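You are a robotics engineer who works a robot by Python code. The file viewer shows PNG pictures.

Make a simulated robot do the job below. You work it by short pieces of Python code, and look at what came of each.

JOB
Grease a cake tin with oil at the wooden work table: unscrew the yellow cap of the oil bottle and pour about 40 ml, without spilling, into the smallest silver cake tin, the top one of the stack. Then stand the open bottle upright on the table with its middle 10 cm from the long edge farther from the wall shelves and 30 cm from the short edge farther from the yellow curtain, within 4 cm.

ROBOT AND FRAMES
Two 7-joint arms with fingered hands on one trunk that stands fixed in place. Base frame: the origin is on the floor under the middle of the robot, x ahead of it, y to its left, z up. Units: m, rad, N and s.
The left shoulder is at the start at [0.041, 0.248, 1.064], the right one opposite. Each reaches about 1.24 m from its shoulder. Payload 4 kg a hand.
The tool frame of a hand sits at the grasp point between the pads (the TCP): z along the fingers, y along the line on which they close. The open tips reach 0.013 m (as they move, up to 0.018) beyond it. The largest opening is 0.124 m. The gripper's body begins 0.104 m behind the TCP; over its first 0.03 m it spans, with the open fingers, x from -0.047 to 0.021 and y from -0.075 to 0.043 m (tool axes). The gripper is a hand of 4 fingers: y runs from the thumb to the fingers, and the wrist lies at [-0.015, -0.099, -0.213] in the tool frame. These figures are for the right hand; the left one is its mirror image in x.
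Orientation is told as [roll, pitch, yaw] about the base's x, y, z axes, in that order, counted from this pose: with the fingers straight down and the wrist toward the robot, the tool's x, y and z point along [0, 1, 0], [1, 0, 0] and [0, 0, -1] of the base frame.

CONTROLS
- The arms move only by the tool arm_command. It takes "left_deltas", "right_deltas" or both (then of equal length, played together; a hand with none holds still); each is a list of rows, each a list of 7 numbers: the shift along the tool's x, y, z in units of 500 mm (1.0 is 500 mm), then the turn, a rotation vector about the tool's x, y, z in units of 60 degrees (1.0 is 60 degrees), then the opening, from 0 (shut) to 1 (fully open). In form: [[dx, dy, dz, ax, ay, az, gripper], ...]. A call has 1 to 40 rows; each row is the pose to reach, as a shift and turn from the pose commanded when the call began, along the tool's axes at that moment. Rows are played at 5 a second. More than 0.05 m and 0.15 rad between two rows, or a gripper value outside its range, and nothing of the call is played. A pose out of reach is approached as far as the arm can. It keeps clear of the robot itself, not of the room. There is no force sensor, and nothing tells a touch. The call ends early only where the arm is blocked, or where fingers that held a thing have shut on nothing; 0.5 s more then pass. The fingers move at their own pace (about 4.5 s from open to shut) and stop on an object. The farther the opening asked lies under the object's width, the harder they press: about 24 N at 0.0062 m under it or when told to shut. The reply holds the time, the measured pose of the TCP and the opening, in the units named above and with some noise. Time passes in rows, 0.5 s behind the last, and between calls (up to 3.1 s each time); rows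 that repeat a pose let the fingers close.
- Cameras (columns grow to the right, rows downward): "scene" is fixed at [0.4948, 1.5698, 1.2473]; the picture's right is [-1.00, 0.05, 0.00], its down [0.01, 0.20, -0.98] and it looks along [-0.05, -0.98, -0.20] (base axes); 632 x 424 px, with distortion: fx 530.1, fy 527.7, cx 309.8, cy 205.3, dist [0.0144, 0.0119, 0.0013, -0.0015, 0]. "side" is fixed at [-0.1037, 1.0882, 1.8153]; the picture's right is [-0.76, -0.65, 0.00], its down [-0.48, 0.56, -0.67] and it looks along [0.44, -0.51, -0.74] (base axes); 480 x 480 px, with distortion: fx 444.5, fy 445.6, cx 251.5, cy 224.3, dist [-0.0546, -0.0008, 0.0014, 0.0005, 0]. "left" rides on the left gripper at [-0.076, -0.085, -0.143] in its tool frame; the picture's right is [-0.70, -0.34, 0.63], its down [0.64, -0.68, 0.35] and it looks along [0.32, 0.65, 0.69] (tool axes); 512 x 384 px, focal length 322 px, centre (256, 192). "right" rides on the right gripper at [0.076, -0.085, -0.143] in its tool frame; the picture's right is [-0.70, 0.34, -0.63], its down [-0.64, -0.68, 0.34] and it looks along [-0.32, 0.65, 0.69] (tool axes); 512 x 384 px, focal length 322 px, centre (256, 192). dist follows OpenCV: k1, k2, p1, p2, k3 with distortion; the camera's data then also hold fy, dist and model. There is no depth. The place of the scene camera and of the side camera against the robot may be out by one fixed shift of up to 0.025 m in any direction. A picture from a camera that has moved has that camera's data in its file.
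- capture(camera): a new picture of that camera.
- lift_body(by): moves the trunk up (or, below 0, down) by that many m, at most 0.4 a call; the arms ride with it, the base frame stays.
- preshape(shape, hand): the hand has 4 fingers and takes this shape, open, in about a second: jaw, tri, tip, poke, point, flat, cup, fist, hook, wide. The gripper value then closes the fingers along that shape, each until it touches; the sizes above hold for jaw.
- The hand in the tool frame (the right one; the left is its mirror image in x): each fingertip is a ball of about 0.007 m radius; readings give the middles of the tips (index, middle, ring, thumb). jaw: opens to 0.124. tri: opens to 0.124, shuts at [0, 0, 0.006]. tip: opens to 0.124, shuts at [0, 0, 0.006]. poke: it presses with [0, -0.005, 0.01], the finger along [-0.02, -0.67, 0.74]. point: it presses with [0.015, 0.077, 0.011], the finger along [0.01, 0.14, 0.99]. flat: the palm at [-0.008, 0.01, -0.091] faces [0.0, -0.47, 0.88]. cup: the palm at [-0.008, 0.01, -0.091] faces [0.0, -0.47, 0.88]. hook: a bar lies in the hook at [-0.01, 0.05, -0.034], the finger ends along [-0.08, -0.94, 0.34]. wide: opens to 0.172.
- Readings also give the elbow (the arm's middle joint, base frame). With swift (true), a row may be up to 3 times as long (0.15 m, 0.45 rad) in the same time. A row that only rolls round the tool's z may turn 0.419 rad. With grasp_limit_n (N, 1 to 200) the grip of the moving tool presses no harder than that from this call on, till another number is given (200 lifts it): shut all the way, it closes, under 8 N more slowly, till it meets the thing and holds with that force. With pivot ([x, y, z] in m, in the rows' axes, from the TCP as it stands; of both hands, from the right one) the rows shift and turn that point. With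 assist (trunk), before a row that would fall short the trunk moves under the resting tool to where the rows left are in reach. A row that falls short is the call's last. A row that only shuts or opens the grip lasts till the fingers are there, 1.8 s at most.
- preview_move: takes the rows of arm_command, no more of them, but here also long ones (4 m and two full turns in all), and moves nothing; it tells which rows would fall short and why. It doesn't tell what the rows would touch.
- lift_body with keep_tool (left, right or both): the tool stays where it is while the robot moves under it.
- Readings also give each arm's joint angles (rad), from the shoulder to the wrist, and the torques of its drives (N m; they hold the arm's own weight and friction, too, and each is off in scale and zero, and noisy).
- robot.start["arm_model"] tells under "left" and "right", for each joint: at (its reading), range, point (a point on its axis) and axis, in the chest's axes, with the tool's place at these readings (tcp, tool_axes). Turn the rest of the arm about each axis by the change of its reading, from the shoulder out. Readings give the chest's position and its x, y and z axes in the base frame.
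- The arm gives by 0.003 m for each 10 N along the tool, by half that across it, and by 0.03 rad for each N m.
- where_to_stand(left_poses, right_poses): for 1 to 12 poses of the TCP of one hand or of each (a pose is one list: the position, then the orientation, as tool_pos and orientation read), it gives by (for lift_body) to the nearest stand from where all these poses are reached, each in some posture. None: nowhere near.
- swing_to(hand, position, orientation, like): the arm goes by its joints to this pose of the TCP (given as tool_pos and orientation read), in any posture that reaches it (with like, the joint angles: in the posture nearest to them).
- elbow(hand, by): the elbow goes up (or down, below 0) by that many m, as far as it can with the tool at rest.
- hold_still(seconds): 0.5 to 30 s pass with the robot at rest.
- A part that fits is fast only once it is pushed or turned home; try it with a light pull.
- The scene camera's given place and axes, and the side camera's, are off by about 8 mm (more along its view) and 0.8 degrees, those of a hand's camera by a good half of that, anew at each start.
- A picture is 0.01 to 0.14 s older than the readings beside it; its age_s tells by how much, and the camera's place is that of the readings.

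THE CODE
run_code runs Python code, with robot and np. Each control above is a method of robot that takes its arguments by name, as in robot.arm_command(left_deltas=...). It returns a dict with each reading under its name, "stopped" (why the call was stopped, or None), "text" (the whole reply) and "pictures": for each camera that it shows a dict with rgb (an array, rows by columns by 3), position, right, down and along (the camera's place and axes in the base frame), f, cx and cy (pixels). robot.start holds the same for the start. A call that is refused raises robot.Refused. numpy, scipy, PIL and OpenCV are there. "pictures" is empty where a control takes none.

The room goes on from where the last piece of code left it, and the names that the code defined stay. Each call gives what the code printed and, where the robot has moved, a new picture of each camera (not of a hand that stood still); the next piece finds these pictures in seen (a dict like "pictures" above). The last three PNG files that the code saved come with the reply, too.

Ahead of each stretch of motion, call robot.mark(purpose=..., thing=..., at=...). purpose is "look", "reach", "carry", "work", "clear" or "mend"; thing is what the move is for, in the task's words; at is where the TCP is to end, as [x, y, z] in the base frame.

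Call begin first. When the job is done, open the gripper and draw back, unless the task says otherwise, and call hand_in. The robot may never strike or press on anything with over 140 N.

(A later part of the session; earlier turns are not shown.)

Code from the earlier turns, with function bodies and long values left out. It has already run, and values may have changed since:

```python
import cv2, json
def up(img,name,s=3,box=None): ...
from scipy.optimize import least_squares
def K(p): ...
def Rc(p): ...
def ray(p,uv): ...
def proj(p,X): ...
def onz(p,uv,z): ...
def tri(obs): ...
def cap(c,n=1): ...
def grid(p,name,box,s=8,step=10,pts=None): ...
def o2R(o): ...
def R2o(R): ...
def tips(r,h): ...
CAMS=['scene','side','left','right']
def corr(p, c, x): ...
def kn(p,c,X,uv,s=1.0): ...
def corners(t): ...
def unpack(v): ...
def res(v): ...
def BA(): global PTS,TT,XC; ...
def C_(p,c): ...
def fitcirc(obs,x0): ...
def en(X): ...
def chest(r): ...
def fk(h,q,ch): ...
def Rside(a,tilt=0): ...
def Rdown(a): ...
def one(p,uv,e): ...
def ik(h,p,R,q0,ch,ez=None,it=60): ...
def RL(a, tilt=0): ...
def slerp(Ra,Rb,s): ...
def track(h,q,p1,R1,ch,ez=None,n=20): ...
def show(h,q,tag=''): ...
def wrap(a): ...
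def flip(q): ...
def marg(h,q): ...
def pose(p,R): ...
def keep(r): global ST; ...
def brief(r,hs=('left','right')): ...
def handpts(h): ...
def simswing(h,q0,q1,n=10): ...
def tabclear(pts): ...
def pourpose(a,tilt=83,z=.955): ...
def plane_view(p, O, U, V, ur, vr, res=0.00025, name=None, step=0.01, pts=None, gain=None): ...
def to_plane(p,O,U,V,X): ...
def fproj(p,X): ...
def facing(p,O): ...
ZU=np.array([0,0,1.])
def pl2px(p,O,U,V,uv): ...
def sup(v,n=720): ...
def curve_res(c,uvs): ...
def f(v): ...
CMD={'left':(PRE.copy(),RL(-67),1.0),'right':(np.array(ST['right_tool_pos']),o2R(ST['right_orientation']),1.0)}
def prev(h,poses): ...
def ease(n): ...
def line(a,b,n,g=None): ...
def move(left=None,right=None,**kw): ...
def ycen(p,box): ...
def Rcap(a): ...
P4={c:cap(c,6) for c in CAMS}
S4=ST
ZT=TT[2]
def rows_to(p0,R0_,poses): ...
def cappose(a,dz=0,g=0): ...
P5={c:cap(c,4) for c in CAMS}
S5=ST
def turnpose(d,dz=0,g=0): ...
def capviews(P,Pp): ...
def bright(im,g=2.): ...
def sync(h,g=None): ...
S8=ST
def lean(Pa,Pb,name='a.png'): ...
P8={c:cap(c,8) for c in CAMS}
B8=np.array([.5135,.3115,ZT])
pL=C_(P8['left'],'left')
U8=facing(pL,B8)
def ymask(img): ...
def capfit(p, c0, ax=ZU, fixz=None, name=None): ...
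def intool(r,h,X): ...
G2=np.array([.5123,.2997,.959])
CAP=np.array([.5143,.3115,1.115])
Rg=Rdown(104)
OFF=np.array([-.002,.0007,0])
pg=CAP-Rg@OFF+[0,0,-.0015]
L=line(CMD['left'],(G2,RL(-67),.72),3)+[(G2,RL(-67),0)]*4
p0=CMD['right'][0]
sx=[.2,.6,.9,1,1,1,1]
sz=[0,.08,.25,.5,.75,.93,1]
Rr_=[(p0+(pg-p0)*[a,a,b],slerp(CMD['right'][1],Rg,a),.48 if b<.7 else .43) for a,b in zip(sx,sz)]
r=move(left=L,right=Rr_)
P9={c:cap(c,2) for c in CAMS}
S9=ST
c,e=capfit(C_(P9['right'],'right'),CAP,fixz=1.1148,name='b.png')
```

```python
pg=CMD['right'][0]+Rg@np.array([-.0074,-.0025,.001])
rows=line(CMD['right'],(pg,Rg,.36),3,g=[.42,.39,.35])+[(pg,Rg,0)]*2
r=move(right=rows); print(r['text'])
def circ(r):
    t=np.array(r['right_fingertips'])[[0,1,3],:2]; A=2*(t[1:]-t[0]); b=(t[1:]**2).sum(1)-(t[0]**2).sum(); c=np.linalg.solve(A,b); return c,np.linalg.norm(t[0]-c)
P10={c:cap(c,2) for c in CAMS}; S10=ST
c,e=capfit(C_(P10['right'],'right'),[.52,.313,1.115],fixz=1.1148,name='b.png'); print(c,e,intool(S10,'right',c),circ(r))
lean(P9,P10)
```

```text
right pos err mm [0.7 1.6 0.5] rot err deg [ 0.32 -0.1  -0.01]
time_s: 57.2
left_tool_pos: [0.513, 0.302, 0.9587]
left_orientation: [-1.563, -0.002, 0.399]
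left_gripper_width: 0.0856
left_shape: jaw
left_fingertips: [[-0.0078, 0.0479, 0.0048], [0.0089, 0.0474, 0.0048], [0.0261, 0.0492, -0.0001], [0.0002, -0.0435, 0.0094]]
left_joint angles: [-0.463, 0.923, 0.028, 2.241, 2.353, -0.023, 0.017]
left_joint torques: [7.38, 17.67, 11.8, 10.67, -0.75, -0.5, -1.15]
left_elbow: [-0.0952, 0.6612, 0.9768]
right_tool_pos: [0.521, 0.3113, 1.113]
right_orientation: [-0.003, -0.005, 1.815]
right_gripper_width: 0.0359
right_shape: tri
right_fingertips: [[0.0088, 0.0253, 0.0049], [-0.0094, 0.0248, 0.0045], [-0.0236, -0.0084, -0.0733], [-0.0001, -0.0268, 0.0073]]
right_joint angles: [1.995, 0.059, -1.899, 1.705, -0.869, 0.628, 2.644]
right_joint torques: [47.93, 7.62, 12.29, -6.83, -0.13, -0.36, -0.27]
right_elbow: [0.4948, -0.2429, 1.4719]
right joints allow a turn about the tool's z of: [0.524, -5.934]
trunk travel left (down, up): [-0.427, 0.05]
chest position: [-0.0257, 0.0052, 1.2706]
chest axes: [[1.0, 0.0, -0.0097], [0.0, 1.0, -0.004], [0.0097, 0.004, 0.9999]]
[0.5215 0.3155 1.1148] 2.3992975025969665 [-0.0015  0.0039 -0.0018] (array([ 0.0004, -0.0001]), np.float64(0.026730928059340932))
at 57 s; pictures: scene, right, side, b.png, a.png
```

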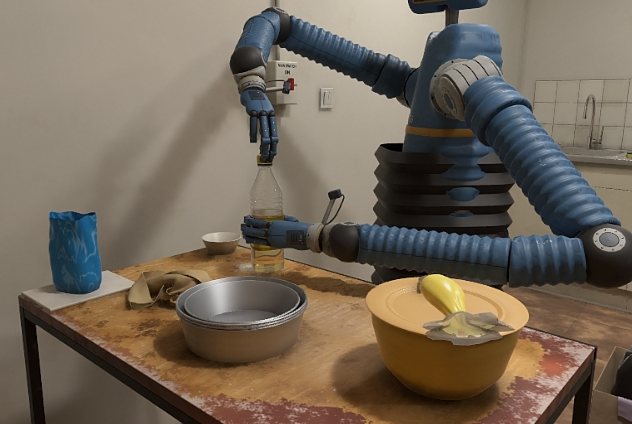

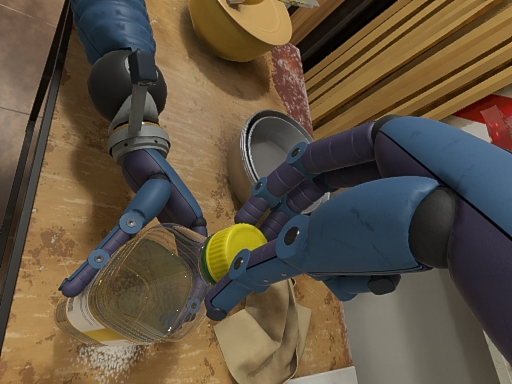

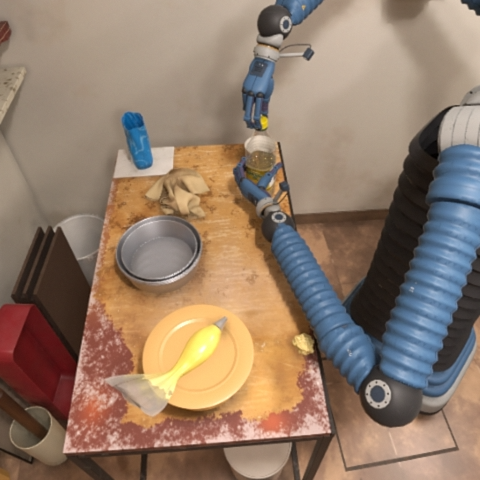

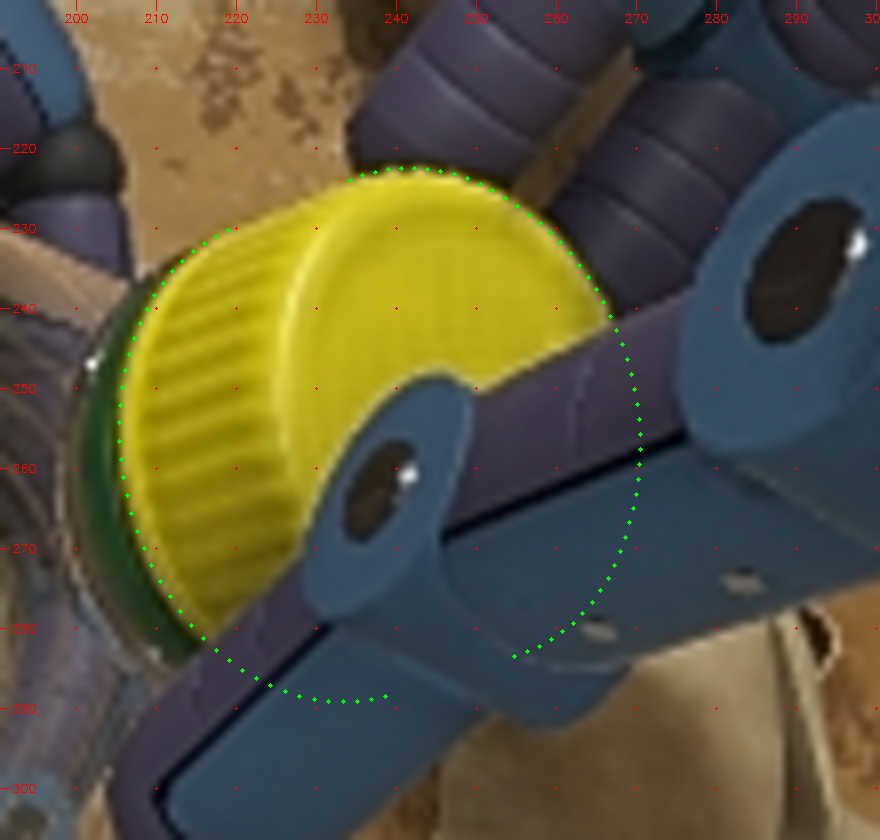

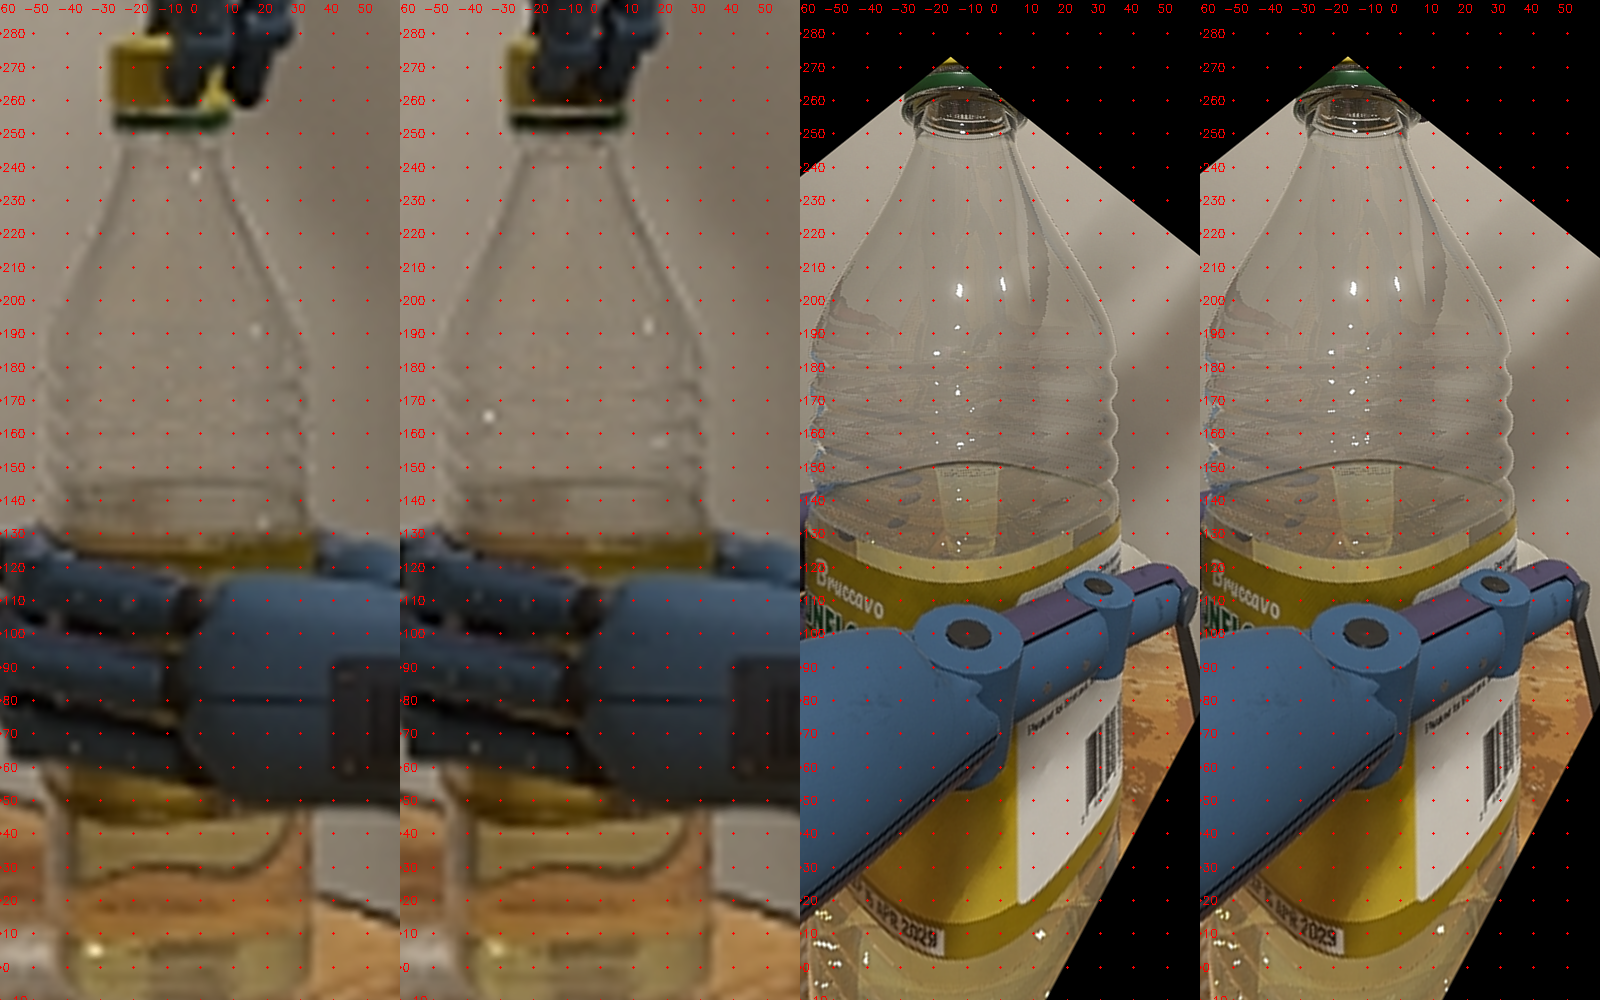

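```python
OFF=np.array([-.0008,.0015,0]); Rg=CMD['right'][1].copy(); PIV=CMD['right'][0]+Rg@OFF; AX2=ZU.copy()
robot.mark(purpose='work',thing='yellow cap',at=[float(x) for x in turnpose(335)[0]])
r=move(right=[turnpose(d) for d in(1,3,6,9.5,13,17,20)]); print(r['text'])
P11={c:cap(c,2) for c in CAMS}; S11=ST
c,e=capfit(C_(P11['right'],'right'),[.52,.313,1.115],fixz=1.1148); print(c,e,intool(S11,'right',c),circ(r))
capviews(P11,P10)
```

```text
right pos err mm [0.1 0.7 2. ] rot err deg [ 0.33 -0.19 -0.76]
time_s: 59.2
left_tool_pos: [0.5123, 0.3001, 0.9586]
left_orientation: [-1.562, -0.005, 0.411]
left_gripper_width: 0.0848
left_shape: jaw
left_fingertips: [[-0.0077, 0.0471, 0.0051], [0.0089, 0.0474, 0.0048], [0.0253, 0.0488, 0.0003], [0.0005, -0.0449, 0.0076]]
left_joint angles: [-0.466, 0.922, 0.026, 2.246, 2.349, -0.005, 0.014]
left_joint torques: [8.69, 16.95, 11.93, 8.78, -0.61, -0.59, -0.99]
left_elbow: [-0.0992, 0.663, 0.976]
right_tool_pos: [0.521, 0.3104, 1.1147]
right_orientation: [-0.006, -0.003, 2.151]
right_gripper_width: 0.0365
right_shape: tri
right_fingertips: [[0.0074, 0.0258, 0.005], [-0.0102, 0.0228, 0.0032], [-0.0239, -0.0065, -0.0787], [0.0045, -0.0225, 0.0088]]
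right_joint angles: [1.861, 0.054, -1.77, 1.607, -0.81, 0.895, 2.276]
right_joint torques: [50.27, 1.84, 12.26, -3.09, 0.33, 0.33, -0.6]
right_elbow: [0.5158, -0.2396, 1.413]
right joints allow a turn about the tool's z of: [0.873, -5.585]
trunk travel left (down, up): [-0.427, 0.05]
chest position: [-0.0255, 0.0051, 1.2706]
chest axes: [[1.0, -0.0001, -0.0099], [0.0001, 1.0, -0.004], [0.0099, 0.004, 0.9999]]
[0.5179 0.3138 1.1148] 2.239786608322297 [ 0.0007  0.0046 -0.0001] (array([0.0024, 0.0019]), np.float64(0.024449896210653417))
at 59 s; pictures: scene, right, side, a.png, b.png, c.png
```

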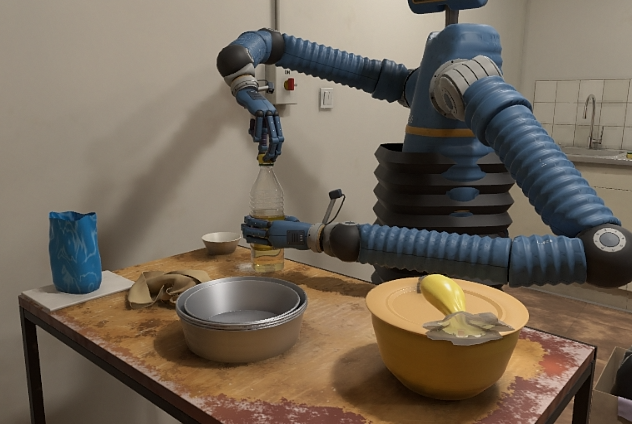

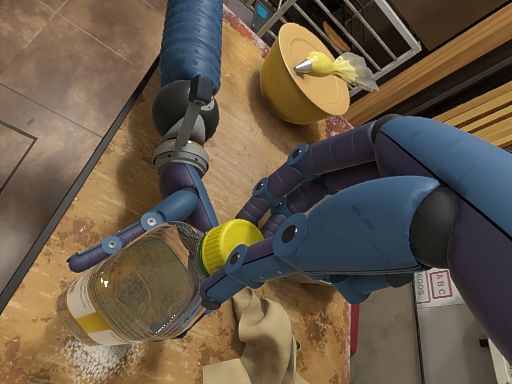

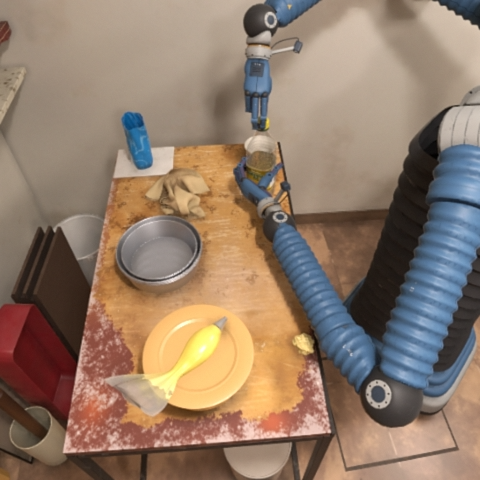

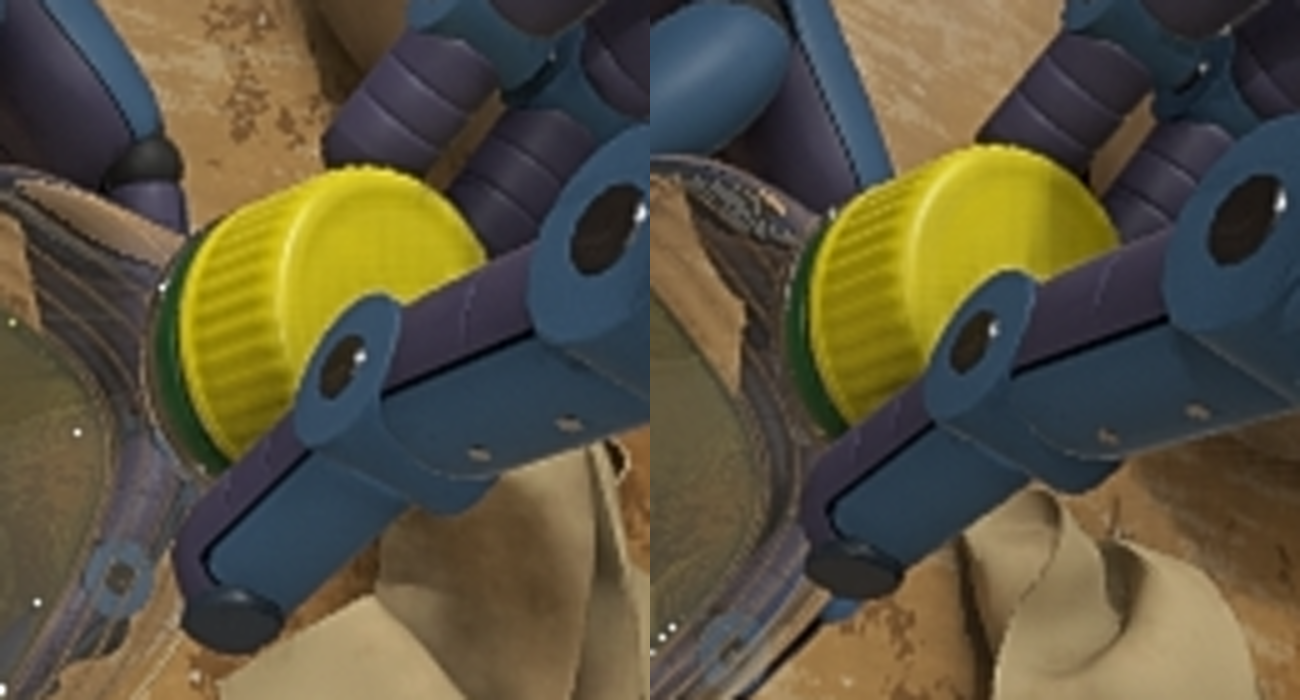

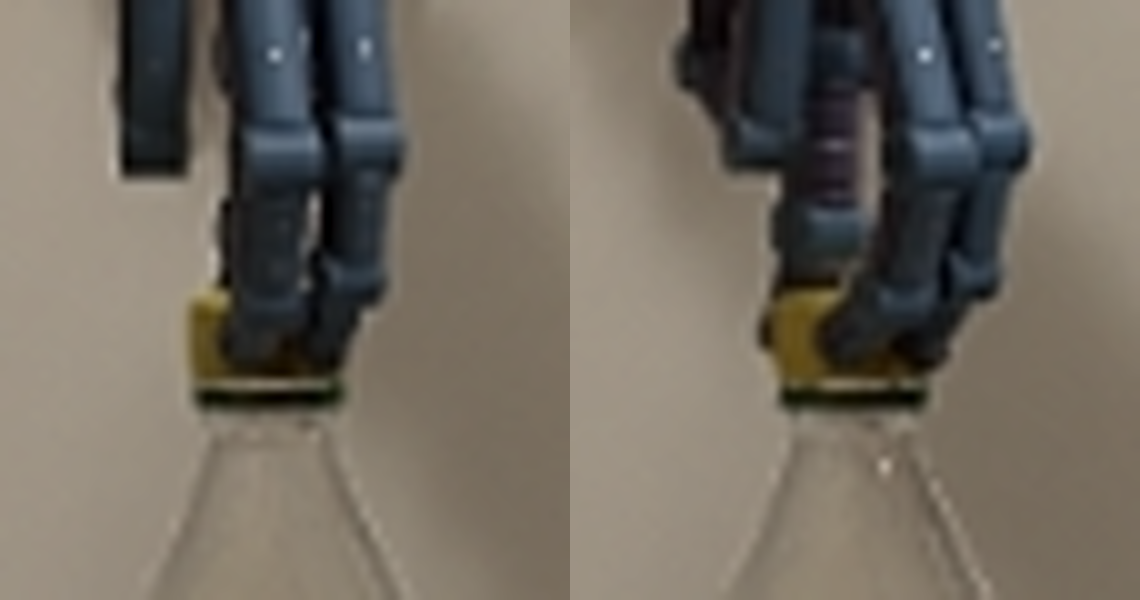

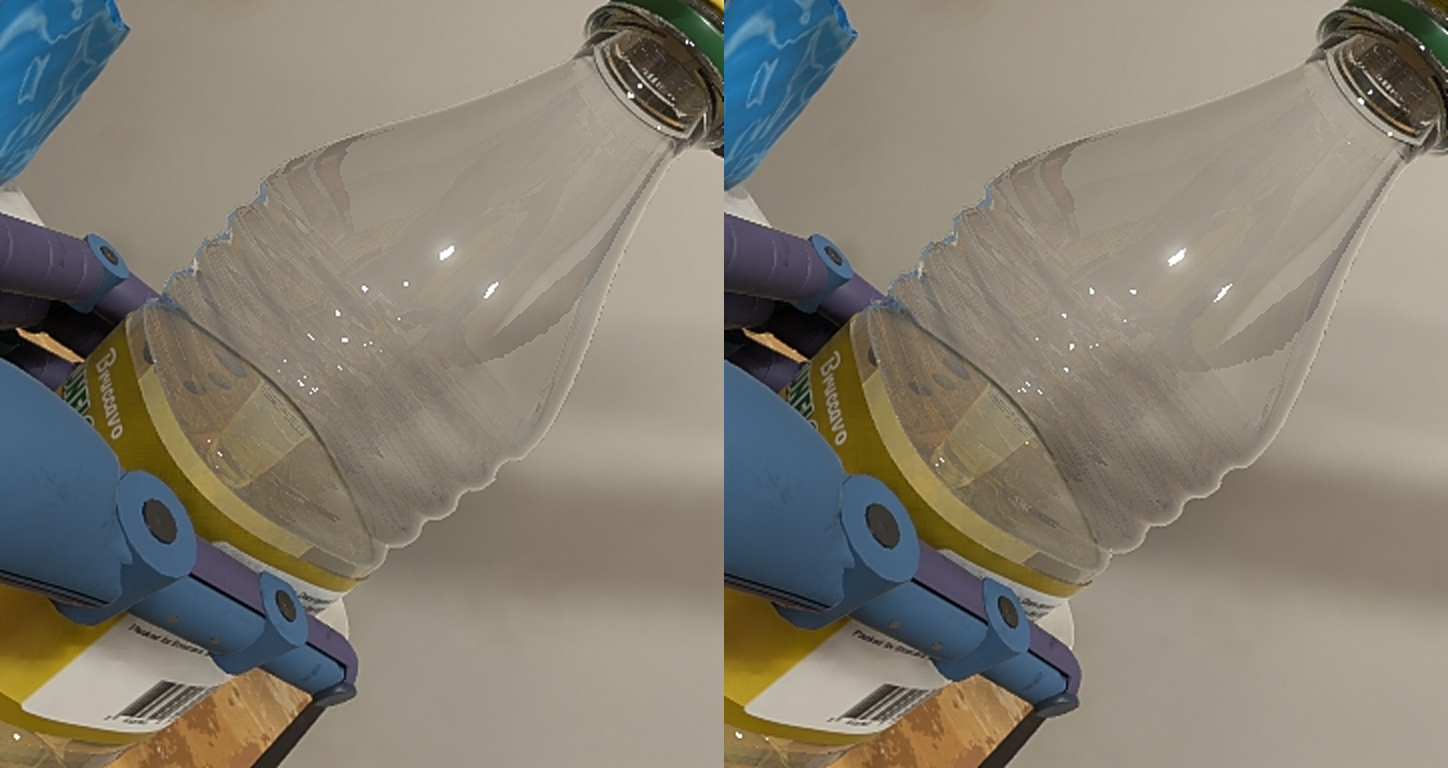

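```python
def ribs(P,S_,c,ax=ZU):
    p=C_(P['right'],'right'); d=p['position']-c; a0=np.degrees(np.arctan2(d[1],d[0]))
    A=np.arange(a0-60,a0+15,.25); hs=np.linspace(.006,.014,12)
    X=np.array([[c-h*ax+.0182*np.array([np.cos(np.radians(a)),np.sin(np.radians(a)),0]) for a in A] for h in hs])
    m=fproj(p,X.reshape(-1,3)).reshape(len(hs),len(A),2).astype(np.float32)
    g=cv2.remap(p['rgb'][...,1].astype(np.float32),m[...,0],m[...,1],cv2.INTER_CUBIC).mean(0)
    from scipy.signal import find_peaks
    return np.round(A[find_peaks(-g,prominence=4)[0]],1)
print(ribs(P10,S10,np.array([.5215,.3155,1.1148]))); print(ribs(P11,S11,c))
OFF0=OFF.copy(); OFF1=np.array([-.003,.0025,0]); rows=[]
for s_,d in zip(ease(7),(21,23,26.5,31,36,41,45)):
    OFF=OFF0+(OFF1-OFF0)*min(1,s_*2.5); rows.append(turnpose(d))
r=move(right=rows); brief(r); print(r['right_fingertips'])
P12={c:cap(c,2) for c in CAMS}; S12=ST
c,e=capfit(C_(P12['right'],'right'),[.52,.313,1.115],fixz=1.1148); print(c,e,intool(S12,'right',c),circ(r)); print(ribs(P12,S12,c))
capviews(P12,P11)
```

```text
[-168.8 -160.3 -151.8 -142.8 -134.1 -125.1 -115.8 -107.1]
[-152.3 -143.  -133.8 -124.8 -116.  -106.8  -97.5  -88.3]
right pos err mm [-1.9  1.5  0.8] rot err deg [ 0.49  0.04 -0.15]
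t 61.0 stopped None chest [-0.0241, 0.0056, 1.2706]
left [0.5128, 0.2996, 0.9588] [-1.572, -0.003, 0.402] w 0.0844 elb [-0.1011, 0.6593, 0.969] [ 0.938 -0.11 ] 
   q [-0.459, 0.911, 0.028, 2.241, 2.349, -0.026, 0.014] tau [8.96, 17.34, 12.7, 9.93, -0.23, 0.13, -0.87]
right [0.5194, 0.309, 1.1137] [-0.007, -0.005, 2.598] w 0.0338 elb [0.5213, -0.21, 1.3664] [-0.117 -0.284] 
   q [1.77, -0.003, -1.677, 1.48, -0.754, 1.23, 1.868] tau [50.34, 4.8, 12.56, -2.52, 0.15, 0.47, -0.2]
[[0.009, 0.0252, 0.0054], [-0.0086, 0.0253, 0.0036], [-0.0236, -0.0055, -0.0801], [-0.0031, -0.0228, 0.0068]]
[0.5173 0.3108 1.1148] 2.393637863072274 [-0.0005  0.0028 -0.0011] (array([0.0001, 0.0019]), np.float64(0.02492868658666497))
[-120.3 -111.1 -101.1  -92.8  -83.8  -74.6  -65.6]
at 61 s; pictures: scene, right, side, a.png, b.png, c.png
```

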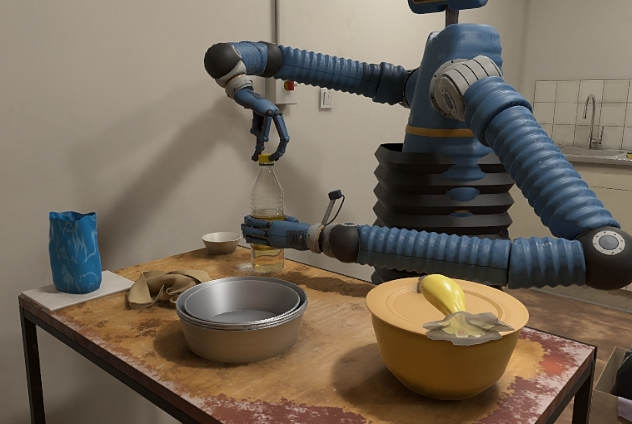

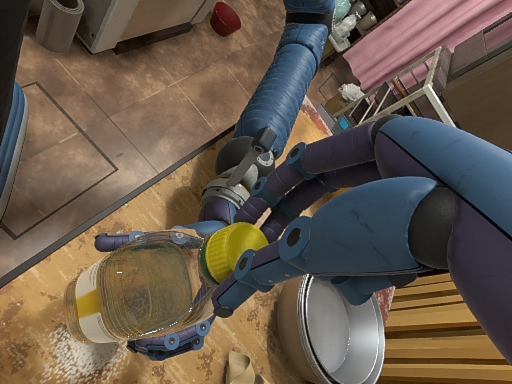

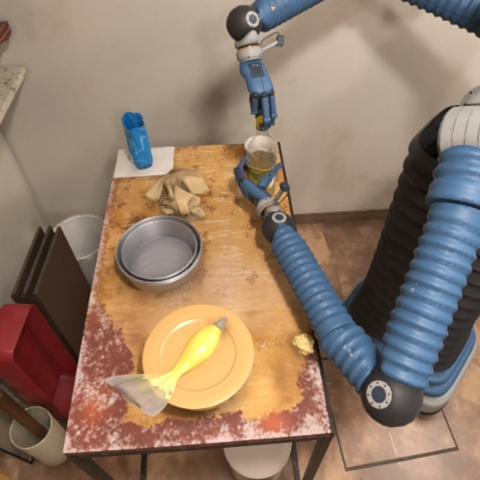

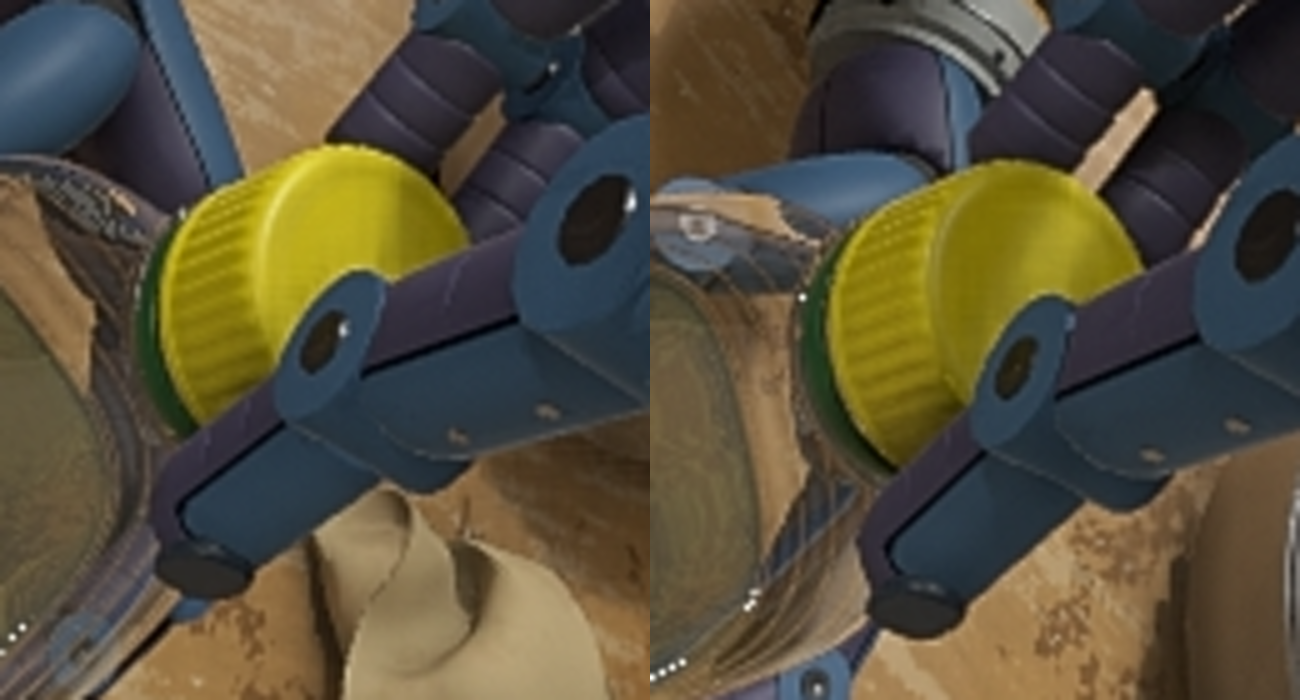

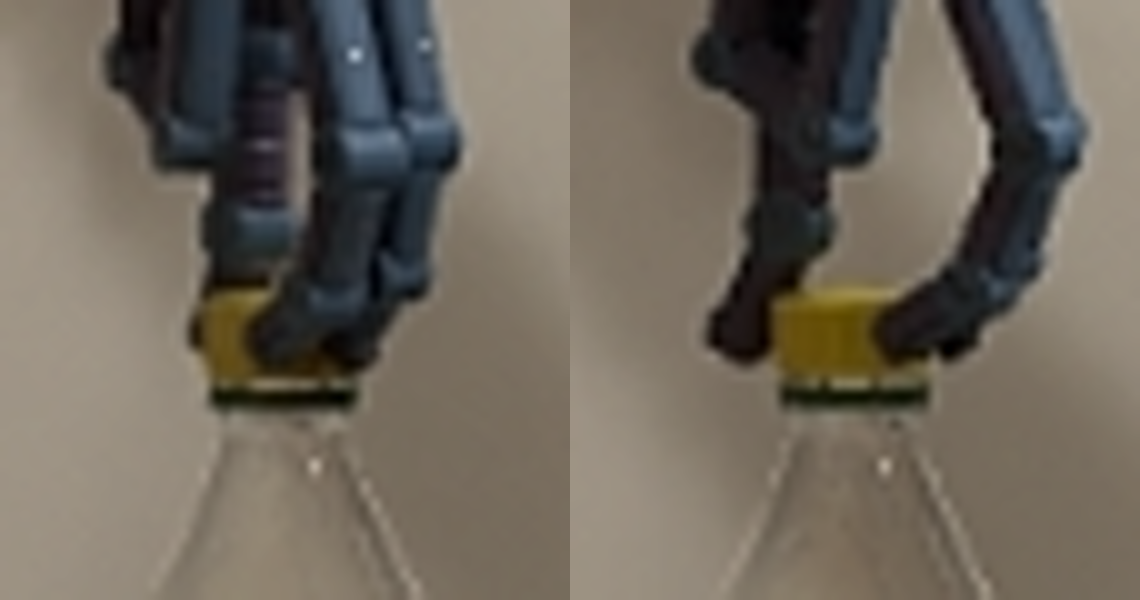

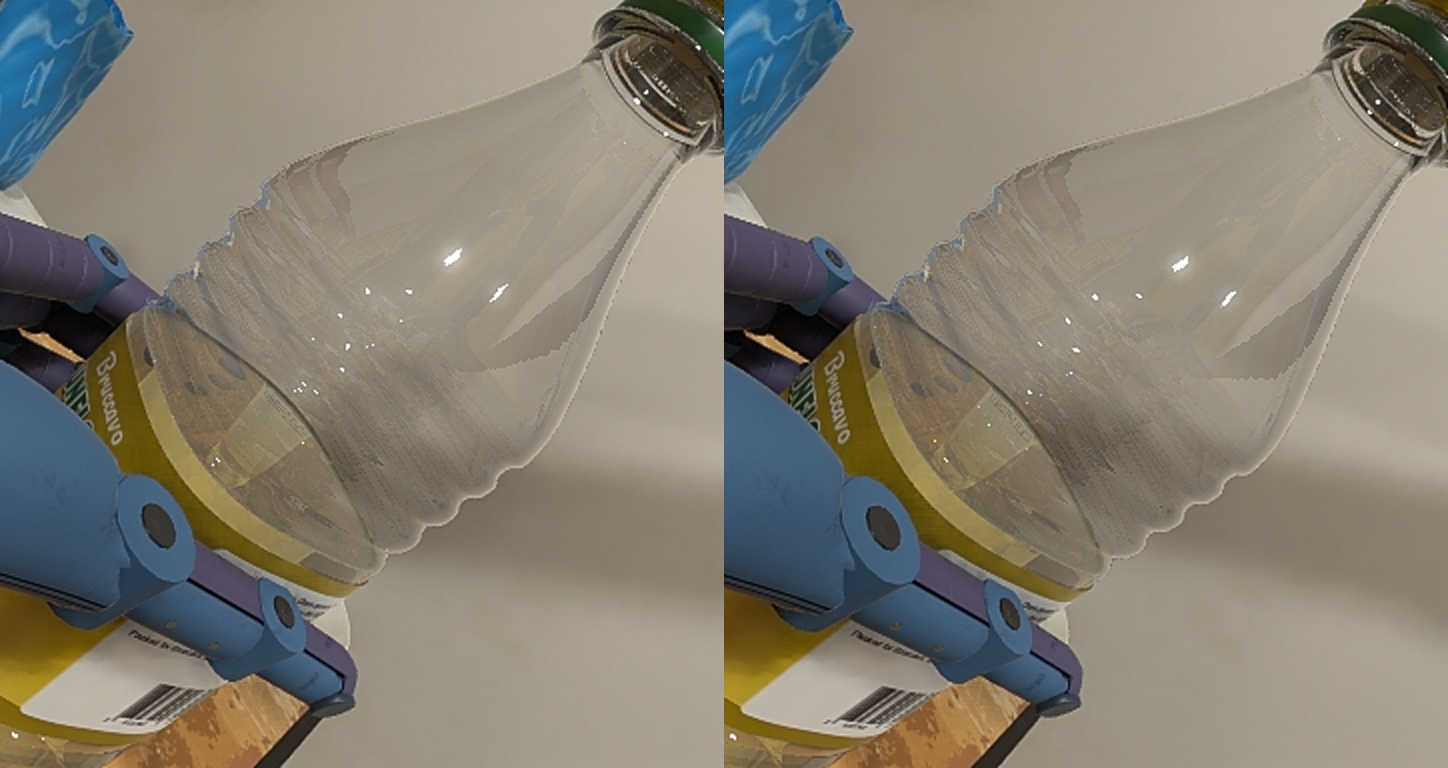

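```python
OFF0=OFF.copy(); OFF1=np.array([0,.002,0]); PIV0=PIV.copy(); PIV1=np.array([.5205,.3118,PIV[2]]); rows=[]
inc=np.array([3,6]+[8.45]*32+[7,3.6]); ang=45+np.cumsum(inc); print(ang[-1],PIV0)
for i,d in enumerate(ang):
    s_=min(1,(i+1)/3); OFF=OFF0+(OFF1-OFF0)*s_; PIV=PIV0+(PIV1-PIV0)*s_; rows.append(turnpose(d))
pv=prev('right',rows)
if pv['text'].startswith('every'):
    r=move(right=rows); brief(r); print(r['right_fingertips'],r['text'][-400:])
    P13={c:cap(c,2) for c in CAMS}; S13=ST
    c,e=capfit(C_(P13['right'],'right'),[.52,.313,1.117],fixz=1.1175); print(c,e,intool(S13,'right',c),circ(r))
    capviews(P13,P12)
```

```text
334.9999999999999 [0.5207 0.3114 1.1125]
every row is in reach
right fingertips at the last pose, as now bent (base frame): [[0.515, 0.337, 1.111], [0.532, 0.334, 1.112], [0.541, 0.3, 1.196], [0.518, 0.289, 1.109]]
right pos err mm [-1.5  0.9  1.6] rot err deg [ 0.39 -0.42  0.41]
t 68.5 stopped None chest [-0.0247, 0.0048, 1.2714]
left [0.5129, 0.3014, 0.9584] [-1.57, 0.002, 0.401] w 0.0865 elb [-0.0986, 0.6591, 0.974] [ 0.936 -0.109] 
   q [-0.463, 0.909, 0.031, 2.238, 2.351, -0.03, 0.017] tau [9.35, 17.04, 11.18, 10.48, -0.7, -0.6, -1.11]
right [0.5186, 0.3107, 1.1169] [-0.006, -0.008, 1.386] w 0.0346 elb [0.5311, -0.277, 1.3244] [-0.171 -0.324] 
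   q [1.672, 0.126, -1.545, 1.81, -1.7, 0.963, -2.773] tau [47.33, -0.52, 13.08, -0.55, -0.42, -0.47, -0.1]
[[0.009, 0.0252, 0.0054], [-0.0093, 0.0227, 0.0047], [-0.0236, -0.0055, -0.0801], [0.0009, -0.0236, 0.008]] oint angles: [1.672, 0.126, -1.545, 1.81, -1.7, 0.963, -2.773]
right_joint torques: [47.33, -0.52, 13.08, -0.55, -0.42, -0.47, -0.1]
right_elbow: [0.5311, -0.277, 1.3244]
right joints allow a turn about the tool's z of: [6.283, 0.0]
trunk travel left (down, up): [-0.427, 0.05]
chest position: [-0.0247, 0.0048, 1.2714]
chest axes: [[1.0, 0.0, -0.0093], [0.0, 1.0, -0.0037], [0.0093, 0.0037, 0.9999]]
[0.5209 0.3143 1.1175] 2.2052099688209026 [-0.0016  0.0039 -0.0006] (array([0.003 , 0.0011]), np.float64(0.024815330169750686))
at 69 s; pictures: scene, right, side, a.png, b.png, c.png
```

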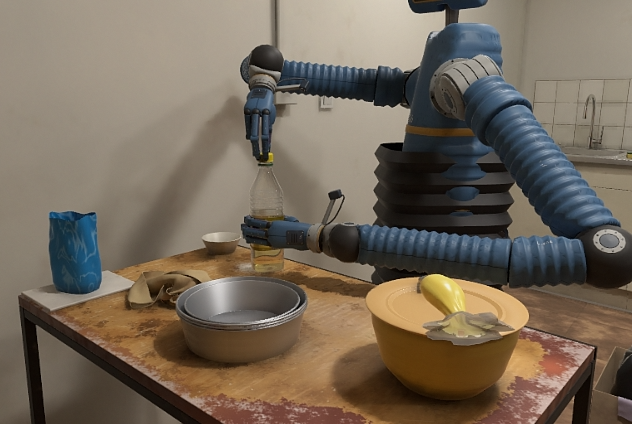

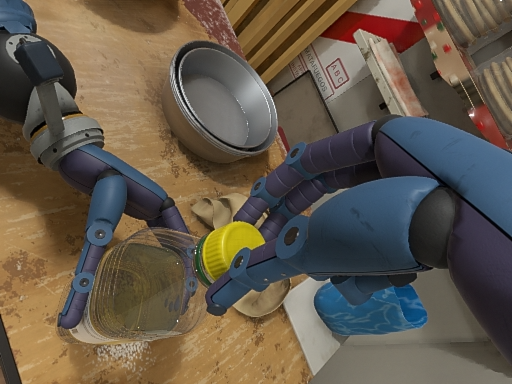

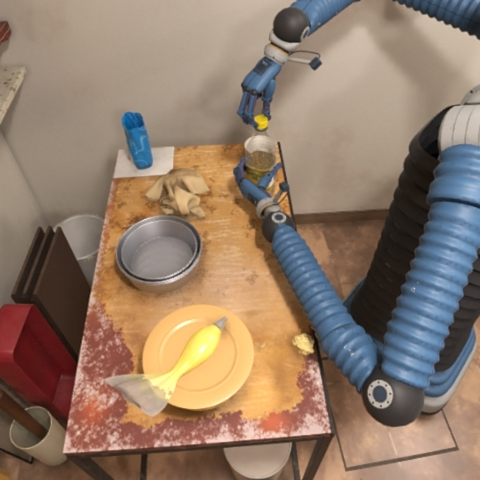

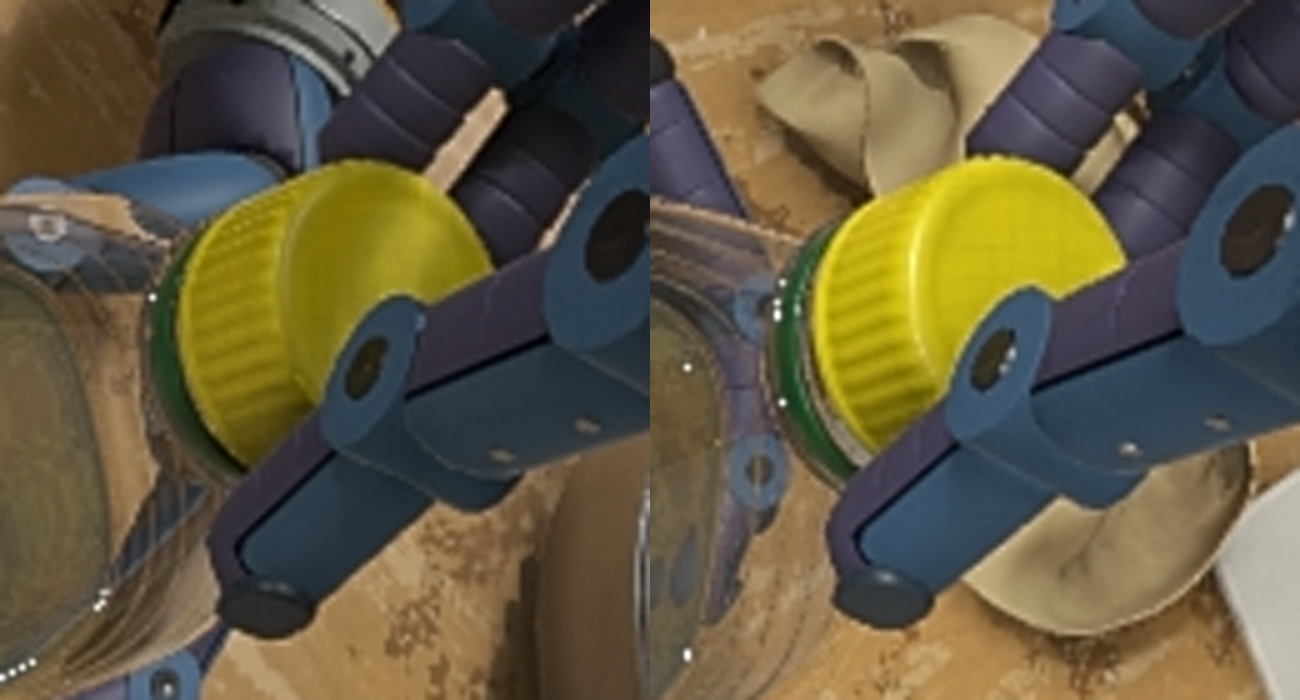

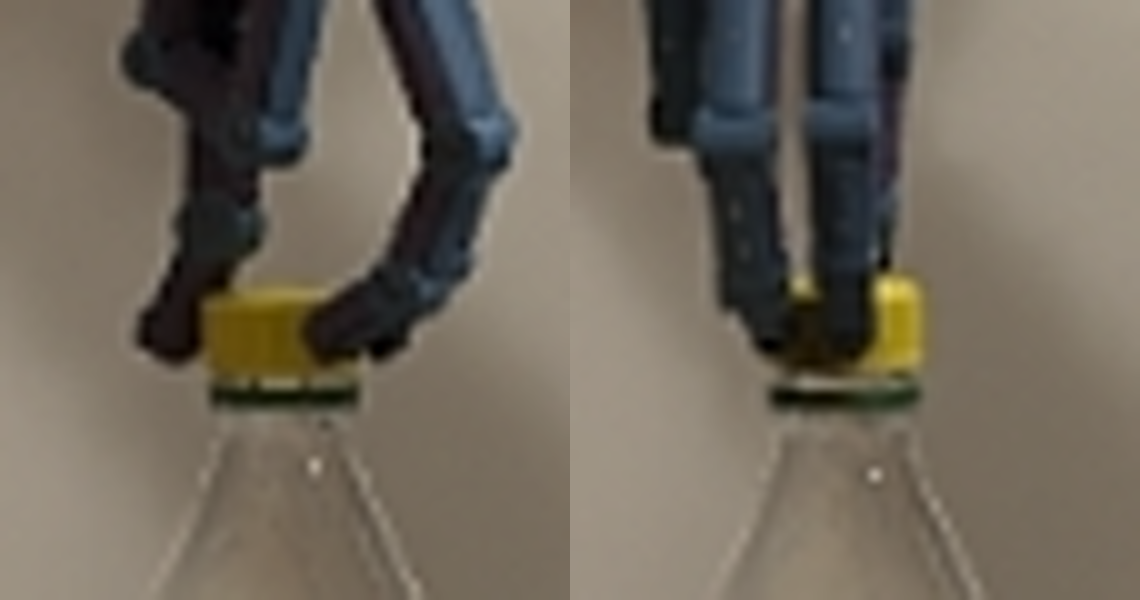

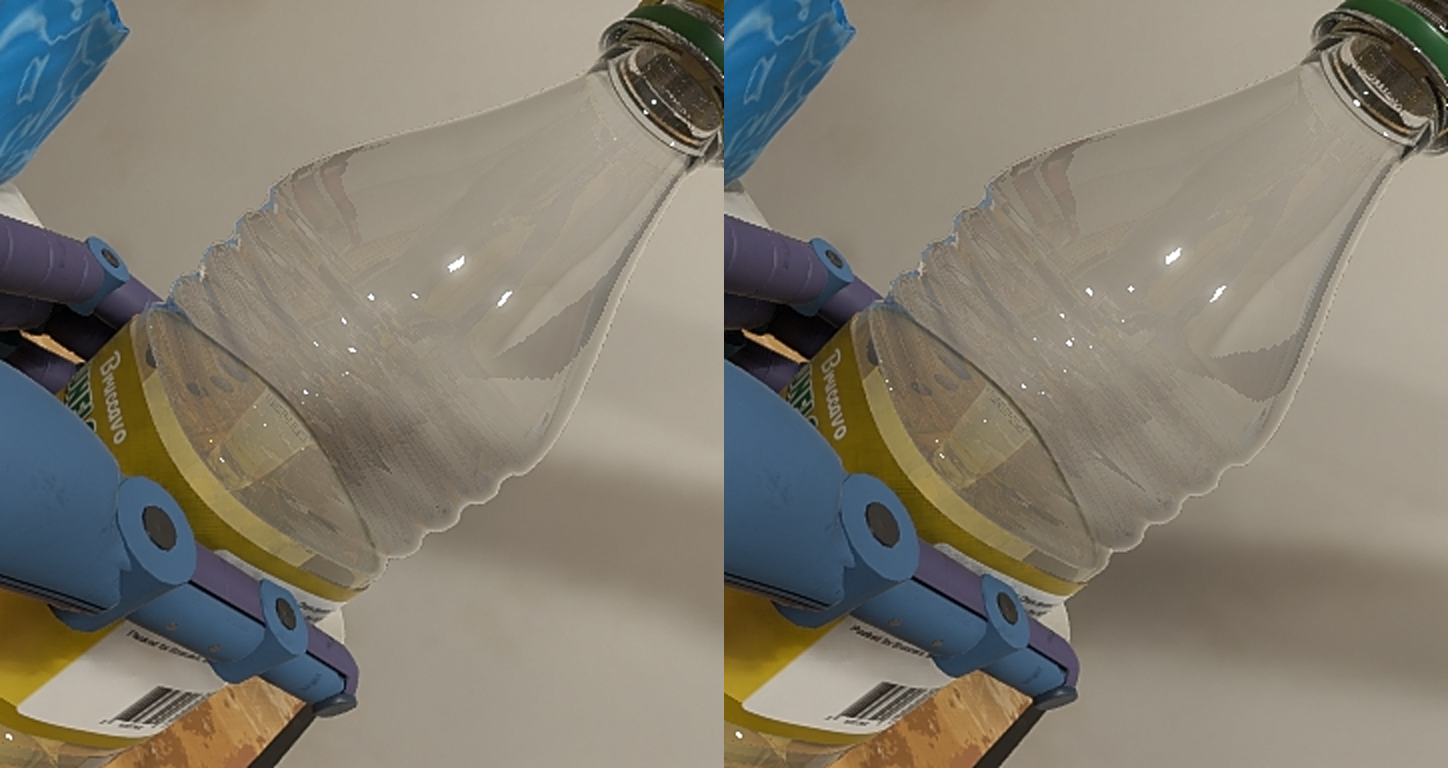

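```python
r=move(right=[turnpose(335,dz) for dz in(.0015,.004,.006)]); brief(r); print(r['right_fingertips'])
P14={c:cap(c,2) for c in CAMS}; S14=ST
capviews(P14,P13)
```

```text
right pos err mm [-0.1  1.4  0.8] rot err deg [ 0.24 -0.28 -0.05]
t 69.6 stopped None chest [-0.0244, 0.005, 1.2714]
left [0.5129, 0.3011, 0.9584] [-1.57, 0.002, 0.401] w 0.0865 elb [-0.0986, 0.6591, 0.974] [ 0.936 -0.109] 
   q [-0.463, 0.911, 0.031, 2.238, 2.351, -0.03, 0.017] tau [7.46, 16.56, 12.41, 10.06, -0.74, -0.49, -1.12]
right [0.52, 0.3112, 1.1221] [-0.004, -0.005, 1.378] w 0.0338 elb [0.5285, -0.2771, 1.3283] [-0.169 -0.326] 
   q [1.679, 0.126, -1.543, 1.81, -1.698, 0.969, -2.763] tau [49.39, -0.02, 15.69, -1.94, -0.49, -0.54, 0.0]
[[0.009, 0.0252, 0.0054], [-0.0093, 0.0227, 0.0047], [-0.0236, -0.0055, -0.0801], [-0.0004, -0.023, 0.0073]]
at 70 s; pictures: scene, right, side, a.png, b.png, c.png
```

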